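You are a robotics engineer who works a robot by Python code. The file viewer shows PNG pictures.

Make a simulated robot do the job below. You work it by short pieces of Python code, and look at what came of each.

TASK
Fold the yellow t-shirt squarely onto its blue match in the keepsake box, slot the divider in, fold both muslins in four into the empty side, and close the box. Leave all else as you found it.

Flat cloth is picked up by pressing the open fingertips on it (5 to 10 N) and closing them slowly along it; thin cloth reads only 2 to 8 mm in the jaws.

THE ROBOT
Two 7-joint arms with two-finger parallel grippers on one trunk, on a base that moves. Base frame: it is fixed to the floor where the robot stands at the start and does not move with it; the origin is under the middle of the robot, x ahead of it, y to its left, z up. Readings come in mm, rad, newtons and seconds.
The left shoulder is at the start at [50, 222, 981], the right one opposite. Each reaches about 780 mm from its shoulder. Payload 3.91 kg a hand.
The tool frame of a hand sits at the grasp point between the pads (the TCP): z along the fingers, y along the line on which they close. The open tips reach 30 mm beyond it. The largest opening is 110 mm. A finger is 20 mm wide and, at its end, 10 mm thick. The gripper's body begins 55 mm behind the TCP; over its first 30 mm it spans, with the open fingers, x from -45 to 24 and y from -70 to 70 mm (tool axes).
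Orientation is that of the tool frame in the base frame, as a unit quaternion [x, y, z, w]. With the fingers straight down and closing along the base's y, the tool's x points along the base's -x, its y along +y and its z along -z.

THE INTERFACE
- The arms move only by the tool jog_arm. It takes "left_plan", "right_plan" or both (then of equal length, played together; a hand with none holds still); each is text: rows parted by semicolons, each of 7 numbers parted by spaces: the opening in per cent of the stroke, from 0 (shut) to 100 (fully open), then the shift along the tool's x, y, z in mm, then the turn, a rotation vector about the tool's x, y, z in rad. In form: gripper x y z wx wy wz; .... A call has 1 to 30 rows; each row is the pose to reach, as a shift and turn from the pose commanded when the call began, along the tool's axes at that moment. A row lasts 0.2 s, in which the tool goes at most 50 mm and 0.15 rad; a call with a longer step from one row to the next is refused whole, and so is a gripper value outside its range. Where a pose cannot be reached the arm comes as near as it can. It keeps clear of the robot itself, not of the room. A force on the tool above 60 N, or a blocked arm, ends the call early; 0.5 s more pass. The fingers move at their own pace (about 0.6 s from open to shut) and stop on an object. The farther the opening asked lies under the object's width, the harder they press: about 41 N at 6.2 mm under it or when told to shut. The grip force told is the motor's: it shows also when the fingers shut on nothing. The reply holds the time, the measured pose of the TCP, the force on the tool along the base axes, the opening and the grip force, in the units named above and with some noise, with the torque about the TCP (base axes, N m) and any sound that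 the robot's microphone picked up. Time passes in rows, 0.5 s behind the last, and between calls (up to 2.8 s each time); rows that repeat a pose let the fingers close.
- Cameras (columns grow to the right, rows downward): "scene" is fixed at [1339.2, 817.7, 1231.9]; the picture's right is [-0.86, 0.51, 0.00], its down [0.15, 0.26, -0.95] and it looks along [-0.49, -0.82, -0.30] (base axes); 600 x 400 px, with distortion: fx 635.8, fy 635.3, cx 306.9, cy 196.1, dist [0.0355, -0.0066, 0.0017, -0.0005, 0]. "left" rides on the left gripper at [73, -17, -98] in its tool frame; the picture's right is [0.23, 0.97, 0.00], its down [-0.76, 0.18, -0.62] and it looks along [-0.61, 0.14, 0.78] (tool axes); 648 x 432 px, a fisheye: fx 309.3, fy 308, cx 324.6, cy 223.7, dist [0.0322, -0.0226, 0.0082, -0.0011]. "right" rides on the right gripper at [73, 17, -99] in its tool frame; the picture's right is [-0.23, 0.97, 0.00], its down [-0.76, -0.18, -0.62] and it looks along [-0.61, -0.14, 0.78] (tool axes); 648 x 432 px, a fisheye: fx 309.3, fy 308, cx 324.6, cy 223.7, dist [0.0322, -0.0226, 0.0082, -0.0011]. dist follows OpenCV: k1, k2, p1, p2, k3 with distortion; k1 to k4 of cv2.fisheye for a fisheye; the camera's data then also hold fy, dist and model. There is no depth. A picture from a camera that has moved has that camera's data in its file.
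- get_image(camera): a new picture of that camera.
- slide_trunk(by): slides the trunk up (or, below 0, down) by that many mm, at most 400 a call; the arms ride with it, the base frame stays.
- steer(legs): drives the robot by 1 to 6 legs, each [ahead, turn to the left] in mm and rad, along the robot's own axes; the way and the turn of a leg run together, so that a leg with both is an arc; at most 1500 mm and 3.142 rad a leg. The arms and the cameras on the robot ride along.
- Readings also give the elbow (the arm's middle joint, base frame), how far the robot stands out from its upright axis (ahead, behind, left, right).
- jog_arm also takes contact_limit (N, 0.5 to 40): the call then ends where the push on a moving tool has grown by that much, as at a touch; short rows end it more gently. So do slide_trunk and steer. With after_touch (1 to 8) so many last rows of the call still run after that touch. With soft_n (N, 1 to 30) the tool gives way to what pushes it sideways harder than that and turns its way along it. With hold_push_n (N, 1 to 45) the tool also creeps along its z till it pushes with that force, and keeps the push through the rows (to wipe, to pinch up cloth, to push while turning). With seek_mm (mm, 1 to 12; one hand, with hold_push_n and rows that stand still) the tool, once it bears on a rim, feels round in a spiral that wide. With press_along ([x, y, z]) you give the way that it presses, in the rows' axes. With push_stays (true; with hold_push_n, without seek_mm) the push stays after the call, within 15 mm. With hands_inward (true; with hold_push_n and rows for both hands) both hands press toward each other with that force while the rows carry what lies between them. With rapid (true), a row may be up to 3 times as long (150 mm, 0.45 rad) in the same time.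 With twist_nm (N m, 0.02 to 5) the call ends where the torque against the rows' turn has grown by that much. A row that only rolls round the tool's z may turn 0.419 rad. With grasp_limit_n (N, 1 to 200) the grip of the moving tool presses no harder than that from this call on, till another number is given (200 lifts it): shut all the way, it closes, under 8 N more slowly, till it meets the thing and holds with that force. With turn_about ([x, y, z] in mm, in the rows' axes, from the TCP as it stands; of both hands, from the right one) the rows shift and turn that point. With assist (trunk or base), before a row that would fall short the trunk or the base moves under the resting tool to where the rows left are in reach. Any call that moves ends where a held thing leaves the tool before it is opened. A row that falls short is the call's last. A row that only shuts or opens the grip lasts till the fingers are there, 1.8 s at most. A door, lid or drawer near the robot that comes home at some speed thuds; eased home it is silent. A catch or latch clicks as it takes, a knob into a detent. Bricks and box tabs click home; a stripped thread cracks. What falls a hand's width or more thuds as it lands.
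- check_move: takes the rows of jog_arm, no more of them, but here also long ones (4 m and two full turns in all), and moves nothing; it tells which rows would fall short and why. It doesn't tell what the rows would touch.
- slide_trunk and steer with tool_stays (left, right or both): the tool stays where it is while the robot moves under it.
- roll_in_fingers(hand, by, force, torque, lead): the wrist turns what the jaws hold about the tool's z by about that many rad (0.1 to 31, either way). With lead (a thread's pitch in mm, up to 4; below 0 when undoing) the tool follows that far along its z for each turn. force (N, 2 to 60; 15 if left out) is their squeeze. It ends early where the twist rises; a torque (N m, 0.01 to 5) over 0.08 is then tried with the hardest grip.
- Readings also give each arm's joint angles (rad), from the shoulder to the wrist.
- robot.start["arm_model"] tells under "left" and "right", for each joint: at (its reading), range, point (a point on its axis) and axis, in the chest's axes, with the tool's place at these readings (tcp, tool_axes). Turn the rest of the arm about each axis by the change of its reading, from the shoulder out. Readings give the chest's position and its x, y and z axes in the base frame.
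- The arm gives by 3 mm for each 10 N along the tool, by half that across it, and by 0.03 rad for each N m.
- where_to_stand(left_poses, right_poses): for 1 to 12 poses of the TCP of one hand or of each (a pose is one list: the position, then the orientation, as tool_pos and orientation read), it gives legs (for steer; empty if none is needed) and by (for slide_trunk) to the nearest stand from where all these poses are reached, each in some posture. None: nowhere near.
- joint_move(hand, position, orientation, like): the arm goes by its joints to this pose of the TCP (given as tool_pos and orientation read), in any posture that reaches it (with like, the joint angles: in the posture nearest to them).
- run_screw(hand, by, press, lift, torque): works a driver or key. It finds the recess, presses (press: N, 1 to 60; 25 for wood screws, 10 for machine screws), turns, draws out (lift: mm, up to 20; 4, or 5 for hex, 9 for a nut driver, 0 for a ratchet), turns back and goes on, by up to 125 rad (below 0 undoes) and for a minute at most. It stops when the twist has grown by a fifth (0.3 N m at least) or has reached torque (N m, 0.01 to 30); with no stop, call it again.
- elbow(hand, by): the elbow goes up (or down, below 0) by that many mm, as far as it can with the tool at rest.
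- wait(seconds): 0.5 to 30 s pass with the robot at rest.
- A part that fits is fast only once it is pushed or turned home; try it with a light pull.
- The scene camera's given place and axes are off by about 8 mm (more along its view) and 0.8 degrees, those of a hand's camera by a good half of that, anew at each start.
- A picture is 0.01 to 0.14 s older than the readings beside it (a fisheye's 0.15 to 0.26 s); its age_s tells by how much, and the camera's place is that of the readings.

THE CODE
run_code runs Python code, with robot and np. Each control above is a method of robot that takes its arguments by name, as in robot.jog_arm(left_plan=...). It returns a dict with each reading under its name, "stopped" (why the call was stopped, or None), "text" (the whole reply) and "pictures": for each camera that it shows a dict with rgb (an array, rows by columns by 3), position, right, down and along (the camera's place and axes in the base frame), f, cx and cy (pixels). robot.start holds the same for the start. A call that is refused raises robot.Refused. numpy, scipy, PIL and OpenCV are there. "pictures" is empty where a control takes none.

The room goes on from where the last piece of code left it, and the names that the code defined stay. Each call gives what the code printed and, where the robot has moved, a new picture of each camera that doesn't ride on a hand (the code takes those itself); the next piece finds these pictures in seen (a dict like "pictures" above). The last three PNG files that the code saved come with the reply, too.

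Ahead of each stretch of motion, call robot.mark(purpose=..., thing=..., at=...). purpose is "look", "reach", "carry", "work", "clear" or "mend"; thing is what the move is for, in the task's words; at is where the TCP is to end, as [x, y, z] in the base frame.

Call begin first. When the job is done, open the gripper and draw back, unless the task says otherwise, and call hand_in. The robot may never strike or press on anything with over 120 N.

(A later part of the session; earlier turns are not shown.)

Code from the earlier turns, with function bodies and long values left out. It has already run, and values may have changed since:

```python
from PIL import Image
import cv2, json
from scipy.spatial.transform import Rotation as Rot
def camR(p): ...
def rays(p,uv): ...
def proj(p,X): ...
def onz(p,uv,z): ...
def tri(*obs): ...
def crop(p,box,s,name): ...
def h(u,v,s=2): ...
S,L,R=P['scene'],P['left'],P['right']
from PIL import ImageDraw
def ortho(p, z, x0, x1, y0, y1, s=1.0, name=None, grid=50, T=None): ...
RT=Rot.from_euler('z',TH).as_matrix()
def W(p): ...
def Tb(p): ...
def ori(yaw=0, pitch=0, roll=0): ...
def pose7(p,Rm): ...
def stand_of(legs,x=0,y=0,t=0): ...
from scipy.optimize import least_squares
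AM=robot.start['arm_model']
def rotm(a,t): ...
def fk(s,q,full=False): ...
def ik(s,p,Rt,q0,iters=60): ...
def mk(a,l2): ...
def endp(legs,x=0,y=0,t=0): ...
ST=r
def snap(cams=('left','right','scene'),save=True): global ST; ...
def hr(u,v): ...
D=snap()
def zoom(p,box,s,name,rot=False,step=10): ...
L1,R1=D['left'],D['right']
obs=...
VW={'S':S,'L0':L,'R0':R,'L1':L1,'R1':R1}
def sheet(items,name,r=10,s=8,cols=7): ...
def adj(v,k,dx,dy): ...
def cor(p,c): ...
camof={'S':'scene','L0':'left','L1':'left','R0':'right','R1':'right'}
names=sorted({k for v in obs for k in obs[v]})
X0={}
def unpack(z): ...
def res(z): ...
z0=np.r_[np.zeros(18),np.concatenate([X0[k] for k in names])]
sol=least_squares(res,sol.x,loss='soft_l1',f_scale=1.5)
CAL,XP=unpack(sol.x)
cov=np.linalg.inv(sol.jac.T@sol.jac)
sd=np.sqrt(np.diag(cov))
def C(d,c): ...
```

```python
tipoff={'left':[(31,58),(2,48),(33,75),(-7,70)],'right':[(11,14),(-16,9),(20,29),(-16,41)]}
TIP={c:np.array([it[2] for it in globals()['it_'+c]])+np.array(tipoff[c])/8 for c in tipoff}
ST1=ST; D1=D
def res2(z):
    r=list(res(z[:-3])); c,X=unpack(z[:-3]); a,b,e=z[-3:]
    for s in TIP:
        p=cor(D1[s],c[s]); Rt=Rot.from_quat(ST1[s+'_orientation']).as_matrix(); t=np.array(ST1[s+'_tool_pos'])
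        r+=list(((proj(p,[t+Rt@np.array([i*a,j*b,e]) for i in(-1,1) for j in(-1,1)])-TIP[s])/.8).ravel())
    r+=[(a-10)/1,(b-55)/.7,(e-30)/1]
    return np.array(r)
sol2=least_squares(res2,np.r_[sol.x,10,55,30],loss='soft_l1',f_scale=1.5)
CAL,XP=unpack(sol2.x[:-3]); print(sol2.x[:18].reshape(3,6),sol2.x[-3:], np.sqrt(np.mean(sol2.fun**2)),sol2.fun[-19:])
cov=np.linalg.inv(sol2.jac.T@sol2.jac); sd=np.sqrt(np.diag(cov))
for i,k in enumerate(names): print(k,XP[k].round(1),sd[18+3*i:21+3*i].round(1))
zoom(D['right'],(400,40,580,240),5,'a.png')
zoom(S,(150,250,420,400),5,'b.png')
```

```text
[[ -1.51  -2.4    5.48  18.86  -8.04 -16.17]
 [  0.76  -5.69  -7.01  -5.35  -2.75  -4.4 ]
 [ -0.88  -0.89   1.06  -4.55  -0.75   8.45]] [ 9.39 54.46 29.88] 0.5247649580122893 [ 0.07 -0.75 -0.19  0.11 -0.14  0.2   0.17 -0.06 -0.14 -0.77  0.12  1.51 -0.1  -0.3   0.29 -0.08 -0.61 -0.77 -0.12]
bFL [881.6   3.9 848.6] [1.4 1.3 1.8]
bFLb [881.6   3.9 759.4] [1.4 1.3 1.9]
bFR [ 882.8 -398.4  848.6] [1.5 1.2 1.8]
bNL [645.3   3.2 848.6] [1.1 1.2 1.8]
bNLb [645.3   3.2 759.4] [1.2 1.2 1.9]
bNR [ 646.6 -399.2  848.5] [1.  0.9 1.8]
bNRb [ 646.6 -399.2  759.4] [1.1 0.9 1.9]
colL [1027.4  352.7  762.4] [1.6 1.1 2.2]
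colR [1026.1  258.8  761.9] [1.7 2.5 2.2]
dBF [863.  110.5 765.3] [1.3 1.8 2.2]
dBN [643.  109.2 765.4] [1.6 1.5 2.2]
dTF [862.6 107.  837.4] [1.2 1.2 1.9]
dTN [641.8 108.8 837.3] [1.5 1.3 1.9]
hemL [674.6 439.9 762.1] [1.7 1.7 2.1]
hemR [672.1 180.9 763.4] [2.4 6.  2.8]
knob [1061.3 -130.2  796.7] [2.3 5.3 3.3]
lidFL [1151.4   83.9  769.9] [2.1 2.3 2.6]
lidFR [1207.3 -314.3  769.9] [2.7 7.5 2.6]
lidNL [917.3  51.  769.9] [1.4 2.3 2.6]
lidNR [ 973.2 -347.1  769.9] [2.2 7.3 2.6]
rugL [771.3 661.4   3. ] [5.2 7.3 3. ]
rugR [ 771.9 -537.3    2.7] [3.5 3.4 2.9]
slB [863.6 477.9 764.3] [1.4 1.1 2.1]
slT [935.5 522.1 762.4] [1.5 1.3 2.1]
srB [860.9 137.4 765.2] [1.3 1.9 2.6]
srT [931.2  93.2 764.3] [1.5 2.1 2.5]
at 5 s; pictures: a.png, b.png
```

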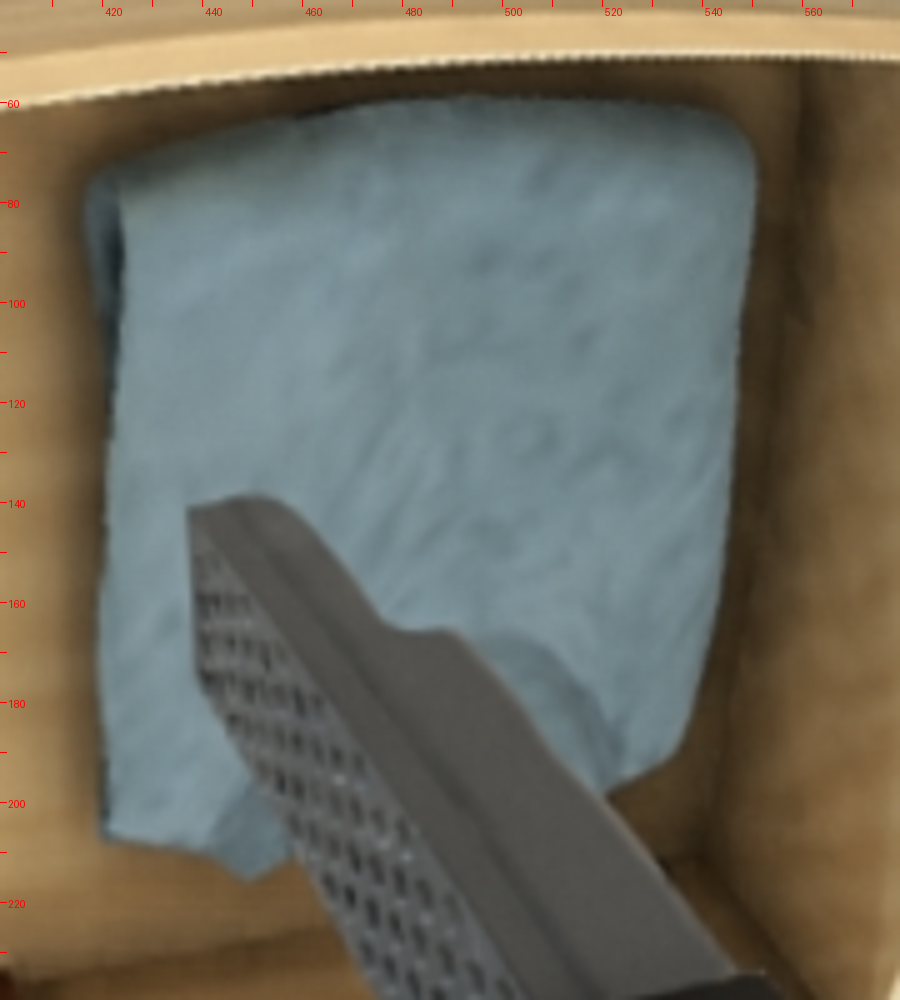

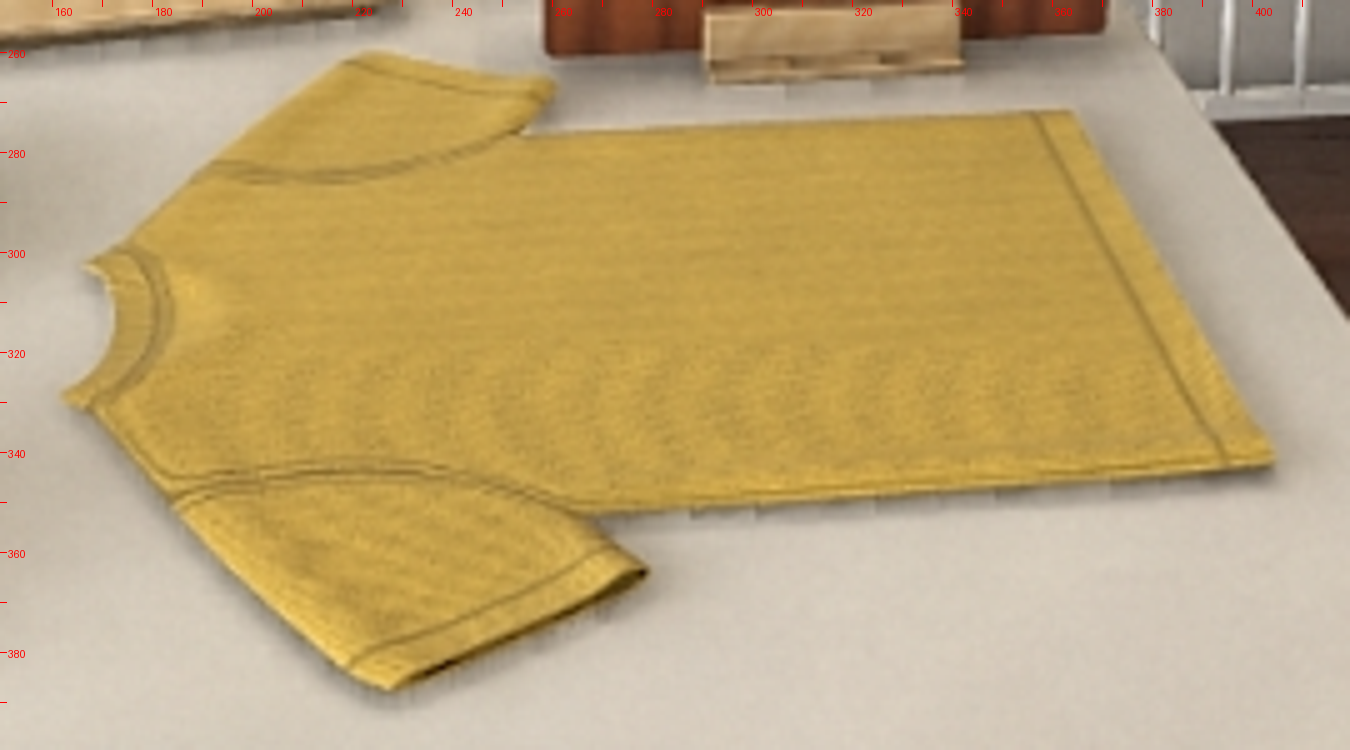

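```python
from scipy.spatial.transform import Slerp
from scipy.interpolate import PchipInterpolator
ZT=759.5
def meas(s,r=None):
    r=r or ST; return Tb(r[s+'_tool_pos']),RT.T@Rot.from_quat(r[s+'_orientation']).as_matrix()
CMD={s:list(meas(s)) for s in('left','right')}
GR={'left':110.,'right':110.}
def ang(A,B): return float(np.linalg.norm(Rot.from_matrix(A.T@B).as_rotvec()))
def path(ways,vmax=42,wmax=.12,n=None,ease=True):
    """ways: {hand:[(pos,R or None,opening mm or None),...]}; way points are passed together by both hands"""
    K=max(len(w) for w in ways.values()); full={}
    for s,w in ways.items():
        cur=[CMD[s][0].copy(),CMD[s][1],GR[s]]; l=[tuple(cur)]
        for i in range(K):
            if i<len(w):
                p,Rm,g=w[i]; cur=[cur[0] if p is None else np.array(p,float),cur[1] if Rm is None else Rm,cur[2] if g is None else g]
            l.append(tuple(cur))
        full[s]=l
    dt=[max(max(np.linalg.norm(l[i+1][0]-l[i][0])/vmax,ang(l[i][1],l[i+1][1])/wmax,abs(l[i+1][2]-l[i][2])/40,.3) for l in full.values()) for i in range(K)]
    T=np.r_[0,np.cumsum(dt)]; tt=np.linspace(0,T[-1],600); dense={}
    for s,l in full.items():
        Pp=np.array([a[0] for a in l]); f=PchipInterpolator(T,Pp) if K>1 else (lambda t,Pp=Pp:Pp[0]+np.outer(np.atleast_1d(t)/T[-1],Pp[1]-Pp[0]))
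        dense[s]=(f,Slerp(T,Rot.from_matrix([a[1] for a in l])),[a[2] for a in l])
    c=np.zeros(599)
    for s,(f,sl,g) in dense.items():
        Rr=sl(tt); c=np.maximum.reduce([c,np.linalg.norm(np.diff(f(tt),axis=0),axis=1)/vmax,(Rr[:-1].inv()*Rr[1:]).magnitude()/wmax,np.abs(np.diff(np.interp(tt,T,g)))/40])
    cs=np.r_[0,np.cumsum(c+1e-9)]
    N=n or int(np.ceil(cs[-1]+(1.2 if ease else 0))); N=max(N,1)
    w=np.ones(N)
    if ease and N>=3: w[0]=.55; w[-1]=.4
    ts=np.clip(np.interp(np.cumsum(w)/w.sum()*cs[-1],cs,tt),0,T[-1])
    return {s:[(p,Rm,float(gg)) for p,Rm,gg in zip(f(ts),sl(ts).as_matrix(),np.interp(ts,T,g))] for s,(f,sl,g) in dense.items()}
def totext(s,rows,ref=None):
    p0,R0_=ref or CMD[s]
    return '; '.join(' '.join(f'{x:.4f}' for x in [min(100,max(0,g/1.1)),*(R0_.T@(np.array(p)-p0)),*Rot.from_matrix(R0_.T@Rm).as_rotvec()]) for p,Rm,g in rows)
def chk(rows):
    out=[]
    n=len(next(iter(rows.values()))); idx=np.unique(np.linspace(0,n-1,min(n,30)).round().astype(int))
    r=robot.check_move(**{s+'_plan':totext(s,[rows[s][i] for i in idx]) for s in rows}); print('check',n,'rows:',r['text']); return r
def show(r=None):
    r=r or ST
    for s in('left','right'):
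        p,Rm=meas(s,r); print(f"{s:5s} pos {p.round(1)} err {(p-CMD[s][0]).round(1)} aerr {ang(Rm,CMD[s][1]):.3f} F {Tb(r[s+'_wrist_force']).round(1)} grip {r[s+'_grip_width']} {r[s+'_grip_force']}N elbow {Tb(r[s+'_elbow']).round()} q {r[s+'_joint angles']}")
    ex=[l for l in r['text'].split('\n') if not l.startswith(('left_','right_','trunk','robot x','stands','chest'))]
    print('stopped:',r['stopped'],'| chest',Tb(r['chest position']).round(),'|',' / '.join(ex))
def resync(s,keepR=True):
    p,Rm=meas(s); CMD[s][0]=p
    if not keepR or ang(Rm,CMD[s][1])>.03: CMD[s][1]=Rm
def run(rows,quiet=False,**kw):
    global ST
    n=len(next(iter(rows.values()))); k=int(np.ceil(n/30)); cuts=np.linspace(0,n,k+1).round().astype(int)
    for a,b in zip(cuts[:-1],cuts[1:]):
        r=robot.jog_arm(**{s+'_plan':totext(s,rows[s][a:b]) for s in rows},**kw); ST=r
        for s in rows:
            p,Rm,g=rows[s][b-1]; CMD[s]=[np.array(p,float),Rm]; GR[s]=g
        if r['stopped']: break
    if not quiet or r['stopped']: show()
    for s in rows:
        p,Rm=meas(s); F=Tb(r[s+'_wrist_force'])
        if 'hold_push_n' in kw and not r['stopped']:
            z=CMD[s][1][:,2]; CMD[s][0]=CMD[s][0]+z*((p-CMD[s][0])@z+.3*max(0,-F@z))
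        elif r['stopped'] or np.linalg.norm(p-CMD[s][0])>4+.3*np.linalg.norm(F) or ang(Rm,CMD[s][1])>.03:
            print('resync',s); resync(s,keepR=not r['stopped'])
    return r
def mark(purpose,thing,p): robot.mark(purpose=purpose,thing=thing,at=[float(round(x,1)) for x in W(p)])
print(CMD)
O=ori()
rows=path({'left':[([905,430,960],None,None),([918,480,880],O,60),([922,489,815],O,34)],
           'right':[([700,100,945],None,None),([690,380,885],O,60),([688,419,815],O,34)]})
chk(rows)
for p,_,g in rows['right']: print(p,g)
```

```text
{'left': [array([ 890.95,  385.77, 1014.  ]), array([[-1.  , -0.01,  0.  ],
       [-0.01,  1.  ,  0.  ],
       [ 0.  ,  0.  , -1.  ]])], 'right': [array([ 687.  , -253.75,  950.9 ]), array([[-1.  , -0.01,  0.  ],
       [-0.01,  1.  , -0.  ],
       [-0.  , -0.  , -1.  ]])]}
check 19 rows: right hand would fall short: row 5, 6, 7, 8, 9, 10, 11, 12, 13, 14, 15, 16, 17, 18, 19 (row 5: joint 1, 2 at its end (1 is at the shoulder); short by 11.0 mm and 0.0 rad; another posture of the arm reaches the last pose; with assist the robot looks for a place from which the rows are in reach)
[ 688.61 -231.62  950.88] 110.0
[ 691.26 -191.35  950.71] 110.0
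[ 693.55 -151.07  950.38] 110.0
[ 695.49 -110.76  949.9 ] 110.0
[697.07 -70.45 949.27] 110.0
[698.3  -30.12 948.48] 110.0
[699.2   10.21 947.56] 110.0
[699.76  50.55 946.49] 110.0
[699.99  90.88 945.29] 110.0
[699.77 131.19 943.43] 104.66671170985704
[698.92 171.37 939.9 ] 98.13305701868762
[697.66 211.38 934.79] 91.77142638551359
[696.11 251.12 927.99] 85.38599051539214
[694.36 290.47 919.24] 78.77697572561556
[692.49 329.14 907.91] 71.67298141023323
[690.65 366.4  892.6 ] 63.58900011804721
[689.23 396.21 866.59] 50.64754076102638
[688.33 413.27 830.09] 38.689961417927876
[688. 419. 815.] 34.0
at 5 s; pictures: scene
```

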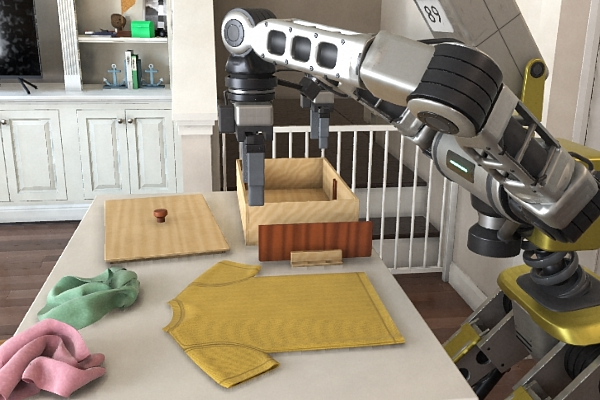

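```python
def chest(r=None):
    r=r or ST; return Tb(r['chest position']),RT.T@np.array(r['chest axes']).T
def tochest(p,Rm,ch=None):
    c,A=ch or chest(); return A.T@(np.array(p,float)-c),A.T@Rm
def mkch(u,v,z,yaw=0): return np.array([u,v,z],float),Rot.from_euler('z',yaw).as_matrix()
rng=np.random.default_rng(0)
def postures(s,p,Rm,ch=None,n=60,pr=True):
    pc,Rc=tochest(p,Rm,ch); rg=np.array(AM[s]['range']); out=[]; c,A=ch or chest()
    for _ in range(n):
        q,ep,er=ik(s,pc,Rc,rng.uniform(rg[:,0],rg[:,1]))
        if ep<2 and er<.01:
            pts=fk(s,q,True)[2]; out.append((q,A@pts[3]+c,np.minimum(q-rg[:,0],rg[:,1]-q).min()))
    out.sort(key=lambda a:a[1][2])
    if pr:
        print(s,p,len(out))
        for q,e,m in out[::max(1,len(out)//10)]: print('  ',q.round(2),'elbow',e.round(),'margin',round(m,2))
    return out
print(chest())
postures('right',[688,419,793],O);postures('right',[688,200,793],O);postures('right',[700,0,940],O);postures('right',[922,125,793],O);postures('left',[688,200,793],O);postures('left',[922,489,793],O);
```

```text
(array([415.79, 240.75, 980.5 ]), array([[ 1.  , -0.01, -0.  ],
       [ 0.01,  1.  ,  0.  ],
       [ 0.  , -0.  ,  1.  ]]))
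right [688, 419, 793] 16
   [ 1.21 -0.37 -1.3   1.5   1.18 -1.93  1.76] elbow [721. 148. 890.] margin 0.03
   [ 1.21 -0.37 -1.31  1.5  -1.95  1.92 -1.38] elbow [722. 147. 891.] margin 0.03
   [ 1.25 -0.36 -1.33  1.5   1.23 -1.89  1.78] elbow [726. 145. 899.] margin 0.04
   [ 1.34 -0.34 -1.4   1.5   1.33 -1.8   1.8 ] elbow [734. 140. 923.] margin 0.06
   [ 1.35 -0.34 -1.4   1.5  -1.8   1.79 -1.34] elbow [735. 140. 924.] margin 0.06
   [ 1.35 -0.34 -1.4   1.5   1.34 -1.79  1.81] elbow [735. 140. 925.] margin 0.06
   [ 1.43 -0.33 -1.46  1.5  -1.72  1.72 -1.32] elbow [739. 138. 944.] margin 0.07
   [ 1.43 -0.33 -1.46  1.5   1.43 -1.71  1.82] elbow [740. 137. 945.] margin 0.07
   [ 1.49 -0.33 -1.5   1.5  -1.65  1.66 -1.31] elbow [742. 136. 960.] margin 0.08
   [ 1.61 -0.32 -1.59  1.5   1.61 -1.54  1.83] elbow [743. 135. 992.] margin 0.08
   [ 1.75 -0.33 -1.7   1.5   1.76 -1.4   1.81] elbow [ 738.  138. 1028.] margin 0.07
   [ 1.82 -0.34 -1.74  1.5   1.83 -1.34  1.8 ] elbow [ 733.  140. 1044.] margin 0.06
   [ 1.95 -0.37 -1.84  1.5  -1.16  1.21 -1.39] elbow [ 719.  148. 1077.] margin 0.03
   [ 1.96 -0.37 -1.84  1.5   1.99 -1.21  1.75] elbow [ 719.  148. 1077.] margin 0.03
   [ 1.96 -0.37 -1.84  1.5   1.99 -1.21  1.75] elbow [ 719.  148. 1077.] margin 0.03
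   [ 1.96 -0.37 -1.84  1.5  -1.16  1.21 -1.39] elbow [ 719.  148. 1077.] margin 0.03
right [688, 200, 793] 20
   [ 1.16  0.35 -1.2   2.27  1.39 -1.98  1.82] elbow [734. -63. 873.] margin 0.03
   [ 1.18  0.36 -1.22  2.27  1.4  -1.96  1.82] elbow [735. -65. 877.] margin 0.05
   [ 1.19  0.36 -1.23  2.27  1.41 -1.95  1.82] elbow [736. -65. 880.] margin 0.06
   [ 1.21  0.37 -1.25  2.27  1.42 -1.93  1.83] elbow [737. -67. 885.] margin 0.08
   [ 1.23  0.37 -1.26  2.27  1.43 -1.91  1.83] elbow [738. -69. 891.] margin 0.1
   [ 1.25  0.38 -1.28  2.27 -1.7   1.89 -1.31] elbow [740. -70. 896.] margin 0.12
   [ 1.8   0.41 -1.76  2.27 -1.47  1.36 -1.3 ] elbow [ 744.  -77. 1040.] margin 0.25
   [ 1.85  0.4  -1.8   2.27  1.69 -1.31  1.83] elbow [ 742.  -75. 1054.] margin 0.25
   [ 2.04  0.34 -1.97  2.27  1.79 -1.12  1.8 ] elbow [ 728.  -59. 1104.] margin 0.25
   [ 2.74 -0.24 -2.5   2.27 -0.14  0.42 -2.32] elbow [ 593.  103. 1238.] margin 0.07
right [700, 0, 940] 25
   [ 1.7   1.15 -1.07  2.3  -1.09  1.98 -1.87] elbow [ 606. -244. 1008.] margin 0.03
   [ 1.71  1.15 -1.09  2.3  -1.09  1.97 -1.87] elbow [ 605. -244. 1009.] margin 0.03
   [ 1.83  1.17 -1.22  2.3   2.06 -1.93  1.24] elbow [ 597. -247. 1021.] margin 0.08
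   [-1.12  1.95  1.71  2.3  -1.06  1.86 -1.94] elbow [ 585. -249. 1039.] margin 0.03
   [ 2.24  1.19 -1.68  2.3   2.1  -1.79  1.16] elbow [ 573. -249. 1058.] margin 0.22
   [-0.69  1.97  1.22  2.3  -1.01  1.71 -2.03] elbow [ 560. -247. 1079.] margin 0.22
   [ 2.54  1.16 -2.01  2.3   2.14 -1.68  1.1 ] elbow [ 555. -246. 1087.] margin 0.22
   [-0.45  2.02  0.96  2.3   2.17 -1.62  1.05] elbow [ 544. -241. 1105.] margin 0.22
   [-0.17  2.16  0.62  2.3  -0.88  1.46 -2.21] elbow [ 516. -222. 1149.] margin 0.22
   [-0.01  2.35  0.38  2.3   2.38 -1.3   0.78] elbow [ 490. -188. 1194.] margin 0.22
   [ 0.03  2.42  0.32  2.3  -0.71  1.24 -2.42] elbow [ 483. -173. 1208.] margin 0.15
   [ 0.07  2.53  0.24  2.3  -0.63  1.17 -2.52] elbow [ 472. -148. 1228.] margin 0.03
   [ 0.07  2.54  0.23  2.3  -0.62  1.17 -2.53] elbow [ 471. -146. 1229.] margin 0.03
right [922, 125, 793] 14
   [ 1.16  0.36 -0.92  1.44  1.09 -1.97  0.87] elbow [734. -68. 879.] margin 0.03
   [ 1.18  0.37 -0.95  1.44 -2.03  1.96 -2.27] elbow [735. -71. 883.] margin 0.05
   [ 1.24  0.41 -1.05  1.44  1.2  -1.89  0.91] elbow [737. -80. 899.] margin 0.11
   [ 1.24  0.41 -1.06  1.44 -1.94  1.89 -2.23] elbow [737. -81. 900.] margin 0.12
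   [ 1.27  0.43 -1.11  1.44  1.25 -1.86  0.92] elbow [738. -85. 908.] margin 0.15
   [ 1.28  0.43 -1.11  1.44 -1.89  1.85 -2.22] elbow [738. -85. 908.] margin 0.15
   [ 1.29  0.43 -1.13  1.44 -1.88  1.85 -2.22] elbow [738. -86. 911.] margin 0.16
   [ 1.3   0.43 -1.14  1.44  1.27 -1.84  0.93] elbow [739. -87. 913.] margin 0.17
   [ 1.39  0.47 -1.29  1.44  1.38 -1.75  0.95] elbow [740. -95. 936.] margin 0.26
   [ 1.46  0.48 -1.4   1.44  1.46 -1.68  0.96] elbow [741. -98. 955.] margin 0.33
   [ 1.76  0.47 -1.85  1.44  1.77 -1.4   0.95] elbow [ 740.  -95. 1027.] margin 0.6
   [ 1.83  0.45 -1.95  1.44 -1.3   1.34 -2.21] elbow [ 739.  -90. 1043.] margin 0.61
   [ 1.84  0.44 -1.98  1.44  1.86 -1.33  0.93] elbow [ 738.  -88. 1047.] margin 0.59
   [ 2.03  0.33 -2.29  1.44  2.13 -1.13  0.84] elbow [ 731.  -60. 1096.] margin 0.28
left [688, 200, 793] 22
   [ 1.19  0.05 -1.27  2.02  1.32 -1.98  1.85] elbow [742. 462. 874.] margin 0.03
   [ 1.19  0.05 -1.27  2.02  1.32 -1.97  1.85] elbow [743. 462. 875.] margin 0.04
   [ 1.29  0.08 -1.35  2.02  1.4  -1.86  1.87] elbow [751. 470. 903.] margin 0.14
   [ 1.33  0.09 -1.38  2.02 -1.72  1.83 -1.26] elbow [754. 472. 913.] margin 0.18
   [ 1.43  0.1  -1.45  2.02  1.49 -1.72  1.89] elbow [759. 477. 941.] margin 0.28
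   [ 1.77  0.1  -1.72  2.02 -1.44  1.37 -1.26] elbow [ 756.  475. 1038.] margin 0.5
   [ 2.06  0.02 -1.93  2.02 -1.23  1.07 -1.33] elbow [ 730.  453. 1115.] margin 0.42
   [ 2.22 -0.05 -2.05  2.02 -1.07  0.91 -1.42] elbow [ 705.  433. 1152.] margin 0.35
   [ 2.49 -0.22 -2.22  2.02 -0.67  0.66 -1.72] elbow [ 648.  385. 1201.] margin 0.18
   [ 2.64 -0.34 -2.3   2.02  2.83 -0.57  1.13] elbow [ 609.  352. 1216.] margin 0.03
   [ 2.68 -0.37 -2.32  2.02 -0.2   0.56 -2.1 ] elbow [ 599.  343. 1217.] margin 0.03
left [922, 489, 793] 26
   [ 1.09  0.62 -0.8   1.48  1.11 -1.98  0.6 ] elbow [691. 626. 877.] margin 0.03
   [ 1.11  0.63 -0.82  1.48  1.13 -1.96  0.61] elbow [691. 629. 881.] margin 0.04
   [ 1.49  0.77 -1.44  1.48 -1.64  1.64 -2.44] elbow [689. 658. 965.] margin 0.37
   [ 1.76  0.75 -1.85  1.48 -1.42  1.44 -2.45] elbow [ 689.  655. 1018.] margin 0.55
   [-1.12  2.49  0.87  1.48  1.99 -1.21  0.62] elbow [ 690.  633. 1076.] margin 0.03
   [ 2.03  0.64 -2.29  1.48 -1.14  1.21 -2.52] elbow [ 690.  632. 1078.] margin 0.28
   [-1.1   2.51  0.83  1.48  2.02 -1.19  0.61] elbow [ 690.  630. 1081.] margin 0.05
   [-1.07  2.54  0.77  1.48 -1.08  1.16 -2.55] elbow [ 690.  624. 1090.] margin 0.03
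   [-1.07  2.54  0.77  1.48 -1.08  1.16 -2.55] elbow [ 690.  624. 1090.] margin 0.03
   [-1.07  2.54  0.77  1.48  2.06 -1.16  0.59] elbow [ 690.  624. 1090.] margin 0.03
   [-1.07  2.54  0.77  1.48  2.06 -1.16  0.59] elbow [ 690.  624. 1090.] margin 0.03
   [-1.07  2.54  0.77  1.48  2.07 -1.16  0.59] elbow [ 690.  624. 1090.] margin 0.03
   [ 2.08  0.6  -2.39  1.48 -1.06  1.15 -2.55] elbow [ 690.  622. 1092.] margin 0.18
at 5 s; pictures: none, as the robot has not moved
```

```python
from scipy.optimize import minimize
def body(s,q,ch=None):
    c,A=ch or chest(); p,Rt,pts,_=fk(s,q,True)
    f=lambda x:x@A.T+c
    sh,el,wr=pts[1],pts[3],pts[5]
    B=[(sh+(el-sh)*t,62) for t in(.5,.75,1)]+[(el+(wr-el)*t,50) for t in(.25,.5,.75,1)]
    B+=[(p+Rt@np.array(o),r) for o,r in[((0,0,-130),45),((-10,45,-80),40),((-10,-45,-80),40),((73,0,-98),30),((0,60,20),15),((0,-60,20),15),((0,60,-20),15),((0,-60,-20),15)]]
    return f(np.array([b[0] for b in B])),np.array([b[1] for b in B]),f(p),A@Rt
OBST=[([625,-400,700],[1250,585,765]),([643,-400,760],[885,5,850]),([640,85,760],[865,135,840]),([1040,-150,760],[1085,-110,805]),([1080,100,760],[1250,530,830])]
def clearance(Bp,Br,obst=None):
    d=[]
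    for lo,hi in obst or OBST:
        d.append((np.linalg.norm(np.maximum(0,np.maximum(np.array(lo)-Bp,Bp-np.array(hi))),axis=1)-Br).min())
    return min(d)
def seg_eval(s,qa,qb,other=None,n=13):
    pa=body(s,qa)[2]; pb=body(s,qb)[2]; dev=0; sink=0; cl=1e9; sc=1e9; Ln=0; prev=pa; c,A=chest()
    for t in np.linspace(0,1,n):
        Bp,Br,p,_=body(s,qa+(qb-qa)*t); k=np.clip((p-pa)@(pb-pa)/max(1,(pb-pa)@(pb-pa)),0,1)
        dev=max(dev,np.linalg.norm(p-pa-k*(pb-pa))); sink=max(sink,min(pa[2],pb[2])-p[2]); cl=min(cl,clearance(Bp,Br))
        sc=min(sc,clearance(Bp[2:],Br[2:],[(c+[-130,-150,-400],c+[120,150,500])]))
        if other is not None: sc=min(sc,(np.linalg.norm(Bp[:,None]-other[0][None],axis=2)-Br[:,None]-other[1][None]).min())
        Ln+=np.linalg.norm(p-prev); prev=p
    return dev,sink,cl,sc,Ln
qR=np.array(ST['right_joint angles']); qL=np.array(ST['left_joint angles']); oth=body('left',qL)
rg=np.array(AM['right']['range'])
best=[]
for pe in ([760,120,960],[850,100,1000],[730,250,920],[900,0,1000]):
    ps=[a for a in postures('right',pe,O,pr=False,n=40) if a[0][4]>0 and a[0][0]>1 and a[2]>.12]
    if not ps: continue
    qe=min(ps,key=lambda a:abs(a[1][2]-1060))[0]
    print(pe,qe,'direct',np.round(seg_eval('right',qR,qe,oth)))
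    def cost(qm):
        c=0
        for a,b in((qR,qm),(qm,qe)):
            dev,sink,cl,sc,Ln=seg_eval('right',a,b,oth,9)
            c+=Ln+100*np.abs(a-b).max()+10*max(0,dev-165)+10*max(0,sink-25)+10*max(0,55-cl)+10*max(0,40-sc)
        return c
    r_=minimize(cost,np.array([1.6,.3,0,.6,1.3,0,1.4]),method='Powell',bounds=list(zip(rg[:,0]+.1,rg[:,1]-.1)),options=dict(maxfev=900))
    qm=r_.x; print('   via',qm,round(r_.fun),body('right',qm)[2],np.round(seg_eval('right',qR,qm,oth)),np.round(seg_eval('right',qm,qe,oth)))
    best.append((pe,qm,qe))
```

```text
[760, 120, 960] [ 2.61  0.56 -2.18  1.99  2.38 -1.34  1.07] direct [ 675.    0.   66.  -50. 1932.]
   via [ 2.34  1.13 -0.08  0.48  2.11 -1.82  2.9 ] 3449 [ 603.86 -336.22 1364.01] [199.   0.  66. 129. 984.] [245.   0.  88. 102. 859.]
[730, 250, 920] [ 1.95  0.27 -1.5   1.9   1.97 -1.61  1.67] direct [ 631.    0.   66.  -45. 1777.]
   via [ 2.68  0.06  0.52  0.13  2.01 -0.19 -0.32] 3918 [ 731.02  -32.32 1705.96] [246.   0.  66.  46. 986.] [ 230.    0.   66.   27. 1071.]
[900, 0, 1000] [ 2.1   0.71 -1.69  1.36  1.92 -1.87  0.69] direct [ 678.    0.   66.    1. 1895.]
   via [ 2.77  0.95 -0.24  0.13  1.81 -1.31 -0.67] 2200 [ 624.67 -377.95 1482.8 ] [167.   0.  66. 129. 981.] [168.   0. 116. 216. 782.]
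at 5 s; pictures: none, as the robot has not moved
```

```python
import time; t0=time.time()
goal=np.array([688,419,815.])
qg=min([a for a in postures('right',goal,O,pr=False,n=60) if a[0][4]>0 and a[0][0]>1],key=lambda a:abs(a[1][2]-1000))[0]; print(qg)
def cost2(z):
    qm,qe=z[:7],z[7:]; c=0
    for a,b in((qR,qm),(qm,qe)):
        dev,sink,cl,sc,Ln=seg_eval('right',a,b,oth,7)
        c+=Ln+60*np.linalg.norm(a-b)+10*max(0,dev-160)+10*max(0,sink-25)+10*max(0,55-cl)+10*max(0,40-sc)
    _,_,p,Rt=body('right',qe)
    c+=np.linalg.norm(p-goal)+60*np.linalg.norm(qe-qg)+400*max(0,qe[5]+.6)+400*max(0,qe[2]+1.0)+400*max(0,.7-qe[3])
    return c
out=[]
for qm0 in ([1.6,.3,0,.2,1.3,0,1.4],[1.7,.4,.6,.15,1.6,-.2,1.4],[1.6,.1,-.5,.1,1.6,0.3,1.4]):
    r_=minimize(cost2,np.r_[qm0,1.7,.2,-1.5,1.1,1.6,-1,1.5],method='SLSQP',bounds=list(zip(rg[:,0]+.08,rg[:,1]-.08))*2,options=dict(maxiter=60,eps=1e-3))
    qm,qe=r_.x[:7],r_.x[7:]; out.append((r_.fun,qm,qe))
    print(round(r_.fun),qm,qe,body('right',qm)[2],body('right',qe)[2],body('right',qe)[3][:,2],np.round(seg_eval('right',qR,qm,oth)),np.round(seg_eval('right',qm,qe,oth)),time.time()-t0)
```

```text
[ 1.8  -0.33 -1.66  1.49  1.8  -1.43  1.81]
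2323 [1.46 0.43 0.64 0.8  1.1  0.32 1.04] [ 1.49  0.91 -0.77  1.05  0.66 -0.61  0.75] [ 954.25 -466.82 1187.97] [1091.76 -276.17 1135.73] [ 0.97 -0.26  0.02] [158.   0.  55. 129. 566.] [153.   0.  55. 223. 428.] 3.974316358566284
2268 [ 1.47  0.56  1.04  0.45  1.53 -0.36  1.2 ] [ 1.46  0.73 -0.8   0.81  0.51 -0.65  1.19] [1027.82 -480.14 1087.2 ] [1143.37 -264.13 1047.26] [ 0.93 -0.34 -0.16] [158.   0.  55. 129. 586.] [ 93.   0.  55. 238. 331.] 6.643604755401611
1885 [ 1.46 -0.23 -0.35  1.56  1.42  1.57  1.45] [ 1.48  0.8  -1.    1.85  2.03 -0.6   1.04] [ 806.08   21.69 1301.08] [ 886.54  212.17 1097.  ] [ 0.29  0.95 -0.06] [157.   0.  66. 117. 594.] [158.   0.  55.  34. 507.] 10.465671062469482
at 5 s; pictures: none, as the robot has not moved
```

```python
def cost3(z):
    qm,qe=z[:7],z[7:]; c=0
    for a,b in((qR,qm),(qm,qe)):
        dev,sink,cl,sc,Ln=seg_eval('right',a,b,oth,9)
        c+=Ln+60*np.linalg.norm(a-b)+10*max(0,dev-170)+10*max(0,sink-25)+10*max(0,60-cl)+10*max(0,55-sc)
    _,_,p,Rt=body('right',qe)
    c+=np.linalg.norm(p-goal)+60*np.linalg.norm(qe-qg)+250*ang(Rt,O)+600*max(0,qe[5]+.8)+600*max(0,qe[2]+1.15)
    return c
res3=[]
for z0 in (np.r_[out[2][1],out[2][2]],np.r_[1.6,0,-.6,1.2,1.4,.8,1.4,1.7,.5,-1.5,1.8,1.7,-1.3,1.5],np.r_[1.6,0.2,-.3,.8,1.4,.3,1.4,1.7,.5,-1.5,1.5,1.7,-1.1,1.3]):
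    r_=minimize(cost3,z0,method='SLSQP',bounds=list(zip(rg[:,0]+.1,rg[:,1]-.1))*2,options=dict(maxiter=120,eps=1e-3))
    qm,qe=r_.x[:7],r_.x[7:]; res3.append((r_.fun,qm,qe))
    print(round(r_.fun),qm,qe,body('right',qm)[2],body('right',qe)[2],body('right',qe)[3][:,2],ang(body('right',qe)[3],O),np.round(seg_eval('right',qR,qm,oth)),np.round(seg_eval('right',qm,qe,oth)))
_,qm,qe=min(res3,key=lambda a:a[0])
for a,b in((qR,qm),(qm,qe)):
    for t in np.linspace(0,1,6):
        Bp,Br,p,Rt=body('right',a+(b-a)*t); print('tcp',p.round(),'z',Rt[:,2],'elbow',Bp[2].round(),'wrist',Bp[6].round())
```

```text
2177 [ 1.52 -0.18 -0.47  1.62  0.78  1.49  1.48] [ 1.81  0.86 -1.15  2.26  1.96 -0.8   1.55] [ 644.33   75.62 1315.37] [ 720.58  243.8  1059.98] [ 0.13  0.89 -0.44] 1.118596317232433 [170.   0.  66.  54. 637.] [173.   0.  81.  54. 555.]
2295 [ 1.65 -0.1  -0.11  0.94  0.8   1.41  1.38] [ 1.49  0.92 -1.15  2.15  1.75 -0.81  1.32] [ 842.65  -31.84 1365.86] [818.2  209.67 979.24] [ 0.26  0.85 -0.46] 1.0910468932676674 [170.   0.  66. 129. 637.] [168.   0.  60.  37. 688.]
2620 [1.44 0.72 0.01 0.8  1.47 0.79 0.73] [ 1.72  0.79 -1.08  1.17  1.48 -1.04  0.7 ] [ 866.69 -472.36 1251.07] [1076.35  -36.03 1099.24] [ 0.82  0.38 -0.43] 1.1642967817315286 [170.   0.  60. 129. 600.] [170.   0.  60. 246. 648.]
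tcp [ 687. -254.  951.] z [ 0. -0. -1.] elbow [ 718.   33. 1143.] wrist [ 687. -254. 1141.]
tcp [ 638. -287. 1048.] z [-0.15 -0.35 -0.92] elbow [ 732.   40. 1117.] wrist [ 666. -220. 1224.]
tcp [ 609. -264. 1158.] z [-0.32 -0.64 -0.7 ] elbow [ 744.   49. 1089.] wrist [ 669. -143. 1291.]
tcp [ 605. -187. 1255.] z [-0.46 -0.81 -0.37] elbow [ 753.   60. 1058.] wrist [ 693.  -33. 1324.]
tcp [ 621.  -67. 1313.] z [-0.55 -0.84  0.02] elbow [ 758.   72. 1023.] wrist [ 725.   92. 1309.]
tcp [ 644.   76. 1315.] z [-0.56 -0.73  0.39] elbow [759.  84. 984.] wrist [ 751.  214. 1242.]
tcp [ 644.   76. 1315.] z [-0.56 -0.73  0.39] elbow [759.  84. 984.] wrist [ 751.  214. 1242.]
tcp [ 630.  123. 1379.] z [-0.55 -0.35  0.76] elbow [ 766.   25. 1000.] wrist [ 735.  190. 1235.]
tcp [ 639.  207. 1385.] z [-0.44  0.22  0.87] elbow [ 759.  -35. 1015.] wrist [ 722.  166. 1219.]
tcp [ 673.  280. 1319.] z [-0.21  0.74  0.64] elbow [ 741.  -92. 1027.] wrist [ 713.  139. 1197.]
tcp [ 712.  297. 1197.] z [0.03 0.99 0.13] elbow [ 710. -146. 1035.] wrist [ 706.  109. 1171.]
tcp [ 721.  244. 1060.] z [ 0.13  0.89 -0.44] elbow [ 670. -193. 1038.] wrist [ 696.   75. 1143.]
at 5 s; pictures: none, as the robot has not moved
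```

```python
_,qm,qe=res3[1]
def jm(s,q,quiet=False):
    global ST
    _,_,p,Rt=body(s,q); P7=pose7(p,Rt)
    r=robot.joint_move(hand=s,position=[float(x) for x in P7[:3]],orientation=[float(x) for x in P7[3:]],like=[float(x) for x in q]); ST=r
    CMD[s]=[p,Rt]; show(); resync(s,keepR=False); return r
mark('reach','yellow t-shirt',body('right',qe)[2])
r=jm('right',qm)
if not r['stopped'] and np.abs(np.array(r['right_joint angles'])-qm).max()<.3: r=jm('right',qe)
```

```text
left  pos [ 891.2  385.1 1014. ] err [ 0.3 -0.7  0. ] aerr 0.000 F [ 0.3  0.6 -0.3] grip 109.9 0.0N elbow [ 681.  576. 1151.] q [2.258, 0.442, -1.911, 1.311, -0.976, 1.717, -2.337]
right pos [ 842.5  -31.9 1365.7] err [-0.2 -0.1 -0.2] aerr 0.003 F [ 3.8 -1.8 -1.7] grip 109.9 0.1N elbow [ 733.  -48. 1099.] q [1.972, 0.302, -1.251, 0.948, -1.251, -1.929, -1.878]
stopped: None | chest [416. 241. 980.] | time_s: 13.0
at 13 s; pictures: scene
```

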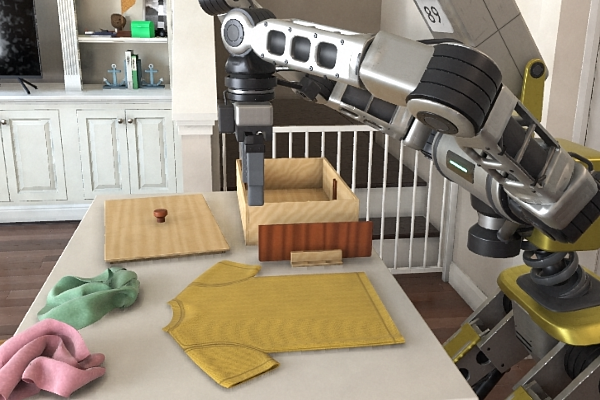

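```python
def Q(s): return np.array(ST[s+'_joint angles'])
qn=Q('right')
qv=min([a for a in postures('right',[720,300,910],O,pr=False,n=60) if a[0][4]<0 and a[0][0]>1],key=lambda a:abs(a[1][2]-1060))[0]; print(qv)
wr=[]
for t in np.linspace(0,1,7)[1:]:
    Bp,Br,p,Rt=body('right',qn+(qv-qn)*t); print('tcp',p.round(),'z',Rt[:,2],'elbow',Bp[2].round(),'wrist',Bp[6].round()); wr.append((p,Rt,None))
wr[-1]=(np.array([720,300,910.]),O,70)
wr+=[([692,400,860],O,45),([688,419,815],O,34)]
wl=[([895,400,1005],None,None),([900,425,985],None,None),([906,450,960],None,None),([912,470,930],O,None),([917,482,900],O,90),([920,487,870],O,70),([922,489,840],O,45),([922,489,815],O,34)]
rows=path({'left':wl,'right':wr},wmax=.135)
chk(rows)
```

```text
[ 1.96  0.1  -1.53  1.8  -1.17  1.56 -1.43]
tcp [ 889.   95. 1422.] z [-0.05 -0.3   0.95] elbow [ 736.  -39. 1099.] wrist [ 900.  152. 1241.]
tcp [ 910.  258. 1396.] z [0.21 0.32 0.92] elbow [ 738.  -28. 1098.] wrist [ 870.  197. 1220.]
tcp [ 886.  395. 1285.] z [0.26 0.84 0.48] elbow [ 740.  -18. 1098.] wrist [ 837.  236. 1194.]
tcp [ 828.  451. 1129.] z [ 0.15  0.97 -0.19] elbow [ 741.   -8. 1097.] wrist [ 800.  266. 1165.]
tcp [763. 409. 986.] z [ 0.01  0.64 -0.77] elbow [ 742.    2. 1096.] wrist [ 760.  288. 1133.]
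tcp [720. 300. 910.] z [-0.  0. -1.] elbow [ 743.   12. 1095.] wrist [ 720.  300. 1100.]
check 37 rows: right hand would fall short: row 16, 17, 18, 19, 20, 21 (row 16: the arm would meet the other arm; short by 48.0 mm and 0.192 rad; another posture of the arm reaches the last pose; with assist the robot looks for a place from which the rows are in reach)
at 13 s; pictures: scene
```

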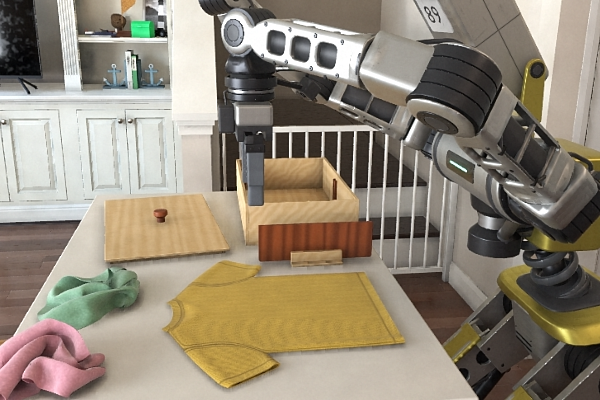

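```python
wrists=[(905,90,1225),(880,85,1190),(850,85,1160),(815,105,1130),(775,170,1105),(720,300,1090)]
wr2=[(np.array(w)+190*a[1][:,2],a[1],a[2]) for w,a in zip(wrists,wr[:6])]+wr[6:]
for a in wr2: print(np.round(a[0]))
rows=path({'left':wl,'right':wr2},wmax=.135)
chk(rows);
```

```text
[ 895.   33. 1406.]
[ 919.  146. 1366.]
[ 899.  244. 1251.]
[ 843.  290. 1095.]
[778. 291. 959.]
[720. 300. 900.]
[692 400 860]
[688 419 815]
check 37 rows: right hand would fall short: row 20 (row 20: the arm would meet the robot's body; short by 36.0 mm and 3.473 rad; another posture of the arm reaches the last pose; with assist the robot looks for a place from which the rows are in reach)
at 13 s; pictures: scene
```

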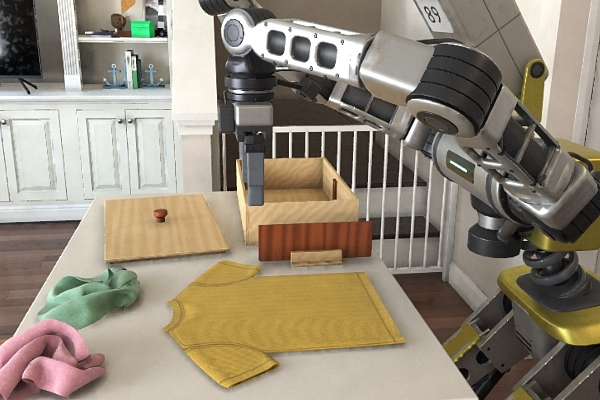

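```python
def totext(s,rows,ref=None):
    p0,R0_=ref or CMD[s]; out=[]; prev=np.zeros(3)
    for p,Rm,g in rows:
        w=Rot.from_matrix(R0_.T@Rm).as_rotvec(); n=np.linalg.norm(w)
        if n>1e-6:
            w2=w*(n-2*np.pi)/n
            if np.linalg.norm(w2-prev)<np.linalg.norm(w-prev): w=w2
        prev=w
        out.append(' '.join(f'{x:.4f}' for x in [min(100,max(0,g/1.1)),*(R0_.T@(np.array(p)-p0)),*w]))
    return '; '.join(out)
def ok(rows):
    r=chk(rows); return 'short' not in r['text']
if ok(rows):
    mark('reach','yellow t-shirt',[688,419,815])
    run(rows); D=snap()
```

```text
check 37 rows: right hand would fall short: row 26, 27, 28, 29, 30 (row 26: the arm would meet the robot's body; short by 14.0 mm and 0.14 rad; another posture of the arm reaches the last pose; with assist the robot looks for a place from which the rows are in reach)
at 13 s; pictures: scene
```

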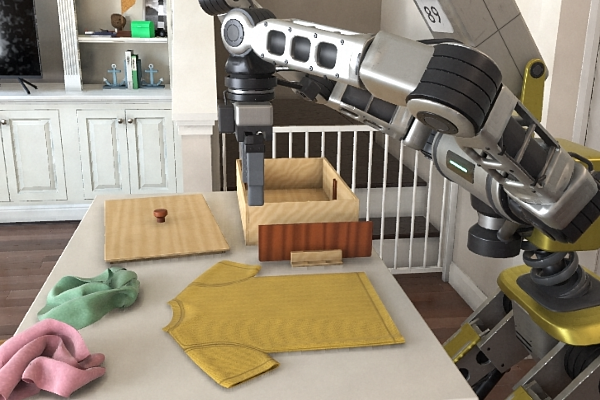

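```python
def trial(wrists,tail,wl_=None,lab=''):
    w2=[(np.array(w)+190*a[1][:,2],a[1],a[2]) for w,a in zip(wrists,wr[:6])]+tail
    rows=path({'left':wl_ or wl,'right':w2},wmax=.135); print(lab,end=' '); o=ok(rows); return rows,o
tail=wr[6:]
A=trial(wrists,[([692,300,860],O,45),([688,300,815],O,34)],lab='A')
B=trial(wrists,[([730,400,860],O,45),([730,419,815],O,34)],lab='B')
C_=trial([(905,90,1200),(880,85,1140),(850,85,1090),(815,105,1060),(775,170,1050),(720,300,1060)],tail,lab='C')
E=trial([(905,110,1225),(890,120,1190),(870,140,1160),(850,170,1130),(820,230,1105),(770,330,1080)],tail,lab='E')
```

```text
A check 35 rows: right hand would fall short: row 27, 28, 29, 30 (row 27: the arm would meet the robot's body; short by 7.0 mm and 0.052 rad; another posture of the arm reaches the last pose; with assist the robot looks for a place from which the rows are in reach)
B check 37 rows: right hand would fall short: row 26, 27, 28, 29, 30 (row 26: the arm would meet the robot's body; short by 13.0 mm and 0.157 rad; another posture of the arm reaches the last pose; with assist the robot looks for a place from which the rows are in reach)
C check 37 rows: right hand would fall short: row 26, 27, 28, 29, 30 (row 26: the arm would meet the robot's body; short by 8.0 mm and 0.087 rad; another posture of the arm reaches the last pose; with assist the robot looks for a place from which the rows are in reach)
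E check 37 rows: right hand would fall short: row 25, 26, 27, 28, 29, 30 (row 25: the arm would meet the robot's body; short by 6.0 mm and 0.052 rad; another posture of the arm reaches the last pose; with assist the robot looks for a place from which the rows are in reach)
at 13 s; pictures: scene
```

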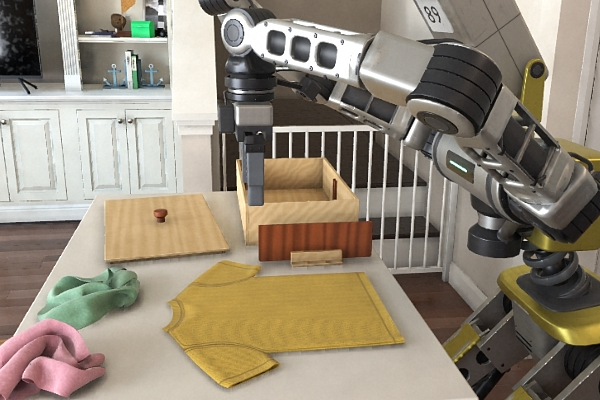

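```python
def sim(rows,pr=3,ch=None,q0=None):
    out={}
    for s in rows:
        q=Q(s) if q0 is None else q0[s]; out[s]=[]
        for i,(p,Rm,g) in enumerate(rows[s]):
            q,ep,er=ik(s,*tochest(p,Rm,ch),q); out[s].append(q)
            if pr and (i%pr==0 or i==len(rows[s])-1): print(s,i,np.round(p),q,'elbow',body(s,q,ch)[0][2].round(),round(ep),round(er,2))
    return out
sim({'right':rows['right']});
sim({'left':rows['left']},pr=9);
```

```text
right 0 [ 849.  -27. 1374.] [ 1.97  0.31 -1.26  0.96 -1.24 -1.87 -1.86] elbow [ 733.  -51. 1099.] 0 0.0
right 3 [ 881.    7. 1401.] [ 1.97  0.38 -1.34  1.09 -1.2  -1.56 -1.77] elbow [ 728.  -72. 1095.] 0 0.0
right 6 [ 902.   54. 1403.] [ 1.98  0.49 -1.42  1.27 -1.17 -1.27 -1.69] elbow [ 717. -100. 1092.] 0 0.0
right 9 [ 917.  120. 1379.] [ 2.02  0.55 -1.53  1.39 -1.21 -1.   -1.57] elbow [ 707. -117. 1095.] 0 0.0
right 12 [ 916.  182. 1338.] [ 2.08  0.61 -1.64  1.51 -1.31 -0.72 -1.39] elbow [ 693. -132. 1104.] 0 0.0
right 15 [ 902.  236. 1267.] [ 2.16  0.64 -1.77  1.63 -1.56 -0.51 -1.08] elbow [ 680. -141. 1115.] 0 0.0
right 18 [ 878.  271. 1184.] [ 2.34  0.62 -2.03  1.74 -1.95 -0.44 -0.62] elbow [ 657. -137. 1150.] 0 0.0
right 21 [ 842.  290. 1093.] [ 2.57  0.48 -2.34  1.84 -2.21 -0.52 -0.28] elbow [ 628. -104. 1200.] 0 0.0
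right 24 [ 805.  291. 1008.] [ 2.73  0.25 -2.53  1.93 -2.38 -0.59 -0.07] elbow [ 601.  -43. 1240.] 0 0.0
right 27 [769. 292. 948.] [ 2.81  0.02 -2.54  1.94 -2.67 -0.66  0.27] elbow [ 580.   25. 1256.] 0 0.0
right 30 [736. 296. 916.] [ 2.94 -0.27 -2.49  1.87 -2.83 -0.84  0.53] elbow [ 540.  110. 1255.] 0 0.0
right 33 [701. 356. 880.] [ 2.94 -0.37 -2.36  1.85 -2.83 -0.84  0.66] elbow [ 536.  141. 1244.] 27 0.14
right 36 [688. 419. 815.] [ 2.82 -0.37 -2.28  1.91 -2.83 -0.62  0.69] elbow [ 565.  142. 1234.] 73 0.24
left 0 [ 891.  387. 1014.] [ 2.26  0.45 -1.91  1.31 -0.98  1.72 -2.34] elbow [ 681.  577. 1150.] 0 0.0
left 9 [899. 419. 990.] [ 2.23  0.53 -1.94  1.36 -1.02  1.68 -2.39] elbow [ 677.  599. 1138.] 0 0.0
left 18 [909. 460. 947.] [ 2.17  0.63 -1.99  1.41 -1.1   1.61 -2.46] elbow [ 674.  626. 1116.] 0 0.0
left 27 [918. 483. 896.] [ 2.09  0.69 -2.03  1.44 -1.16  1.52 -2.5 ] elbow [ 676.  640. 1093.] 0 0.0
left 36 [922. 489. 815.] [ 1.96  0.7  -2.09  1.48 -1.25  1.35 -2.49] elbow [ 686.  645. 1061.] 0 0.0
at 13 s; pictures: none, as the robot has not moved
```

```python
qend=min([a for a in postures('right',[692,400,860],O,pr=False,n=60) if a[0][4]<0 and a[0][0]>1],key=lambda a:abs(a[1][2]-1030))[0]; print(qend)
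qmid=np.array([1.85,.68,-1.42,1.5,-1.25,0,-1.65]); q3_=np.array([1.87,.5,-1.5,1.75,-1.25,1.0,-1.5])
fq=PchipInterpolator([0,.5,.78,1],np.array([qn,qmid,q3_,qend]))
w3=[]
for t in np.linspace(0,1,15)[1:]:
    Bp,Br,p,Rt=body('right',fq(t)); w3.append((p,Rt,110 if t<.8 else 110-(t-.8)*300))
w3[-1]=(np.array([692,400,860.]),O,50); w3.append(([688,419,815],O,34))
print([np.round(a[0]).tolist() for a in w3])
pl=PchipInterpolator([0,.5,1],[CMD['left'][0],[912,470,930],[922,489,815]])
wl3=[(pl(t),O,110 if t<.6 else 110-(t-.6)*190) for t in np.linspace(0,1,16)[1:]]
rows=path({'left':wl3,'right':w3},wmax=.135)
sim({'right':rows['right']},pr=6)
good=ok(rows)
```

```text
[ 1.68 -0.27 -1.42  1.54 -1.47  1.69 -1.31]
[[874.0, -37.0, 1389.0], [910.0, -24.0, 1398.0], [946.0, 5.0, 1390.0], [978.0, 45.0, 1365.0], [1001.0, 92.0, 1325.0], [1010.0, 140.0, 1272.0], [1005.0, 184.0, 1212.0], [980.0, 228.0, 1145.0], [937.0, 265.0, 1075.0], [890.0, 284.0, 1014.0], [853.0, 287.0, 968.0], [816.0, 305.0, 927.0], [764.0, 347.0, 887.0], [692.0, 400.0, 860.0], [688, 419, 815]]
right 0 [ 850.  -35. 1373.] [ 1.97  0.33 -1.27  0.97 -1.24 -1.86 -1.87] elbow [ 732.  -56. 1097.] 0 0.0
right 6 [ 939.   -2. 1392.] [ 1.97  0.57 -1.45  1.19 -1.17 -1.2  -1.77] elbow [ 710. -121. 1083.] 0 0.0
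right 12 [1005.  106. 1310.] [ 2.03  0.67 -1.65  1.38 -1.17 -0.58 -1.61] elbow [ 691. -148. 1087.] 0 0.0
right 18 [ 987.  219. 1159.] [ 2.29  0.6  -2.08  1.56 -1.89 -0.21 -0.64] elbow [ 668. -133. 1140.] 0 0.0
right 24 [ 881.  285. 1002.] [ 2.63  0.2  -2.54  1.74 -2.59 -0.49  0.32] elbow [ 627.  -27. 1228.] 0 0.0
right 30 [760. 350. 886.] [ 2.78 -0.37 -2.48  1.7  -2.83 -0.81  0.69] elbow [ 577.  140. 1230.] 9 0.04
right 34 [688. 419. 815.] [ 2.82 -0.37 -2.28  1.91 -2.83 -0.62  0.69] elbow [ 565.  142. 1234.] 73 0.24
check 35 rows: right hand would fall short: row 27, 28, 29, 30 (row 27: the arm would meet the robot's body; short by 18.0 mm and 0.052 rad; another posture of the arm reaches the last pose; with assist the robot looks for a place from which the rows are in reach)
at 13 s; pictures: scene
```

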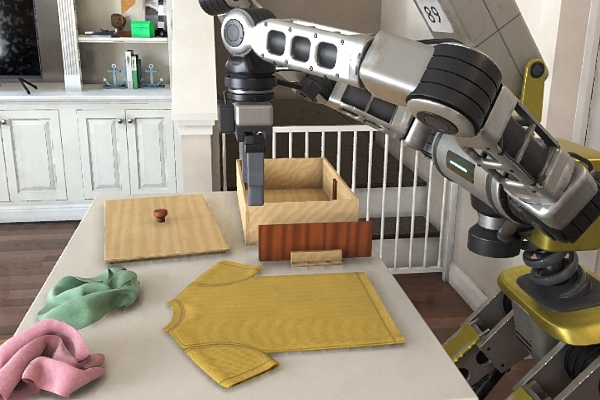

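```python
rows=path({'left':[([915,478,920],O,70),([922,489,818],O,34)]})
if ok(rows):
    mark('reach','yellow t-shirt',[922,489,818]); run(rows)
    qv=min([a for a in postures('right',[715,385,890],O,pr=False,n=60) if a[0][4]<0 and a[0][0]>1],key=lambda a:abs(a[1][2]-1020))[0]; print(qv)
    print(np.round(seg_eval('right',Q('right'),qv,body('left',Q('left')))))
    mark('reach','yellow t-shirt',[715,385,890])
    try: jm('right',qv)
    except robot.Refused as e: print('refused',e)
    D=snap()
```

```text
check 7 rows: every row is in reach
left  pos [922.1 488.5 817.6] err [ 0.1 -0.5 -0.4] aerr 0.005 F [1.3 0.9 0.1] grip 34.0 0.1N elbow [ 686.  645. 1061.] q [1.96, 0.705, -2.08, 1.475, -1.244, 1.363, -2.489]
right pos [ 842.3  -32.1 1366. ] err [-0.1 -0.2  0.3] aerr 0.002 F [ 3.3 -2.8 -1.9] grip 109.9 0.0N elbow [ 733.  -48. 1099.] q [1.972, 0.302, -1.251, 0.948, -1.251, -1.929, -1.876]
stopped: None | chest [416. 241. 980.] | time_s: 14.8 / left joints allow a turn about the tool's z of: [0.524, -5.585]
[ 1.68 -0.22 -1.33  1.52 -1.48  1.79 -1.37]
[ 312.    0.   90.  -42. 1019.]
left  pos [922.1 488.5 817.7] err [ 0.1 -0.5 -0.3] aerr 0.006 F [ 0.8  0.3 -0.7] grip 34.0 0.0N elbow [ 686.  645. 1062.] q [1.957, 0.705, -2.08, 1.475, -1.246, 1.36, -2.489]
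right pos [715.  384.5 890.4] err [ 0.1 -0.4  0.3] aerr 0.003 F [ 0.7  0.8 -1.3] grip 109.9 0.0N elbow [ 751.  102. 1030.] q [1.73, -0.208, -1.379, 1.52, -1.422, 1.737, -1.377]
stopped: None | chest [416. 241. 982.] | time_s: 20.2
pics 2
at 20 s; pictures: scene, left.png, right.png
```

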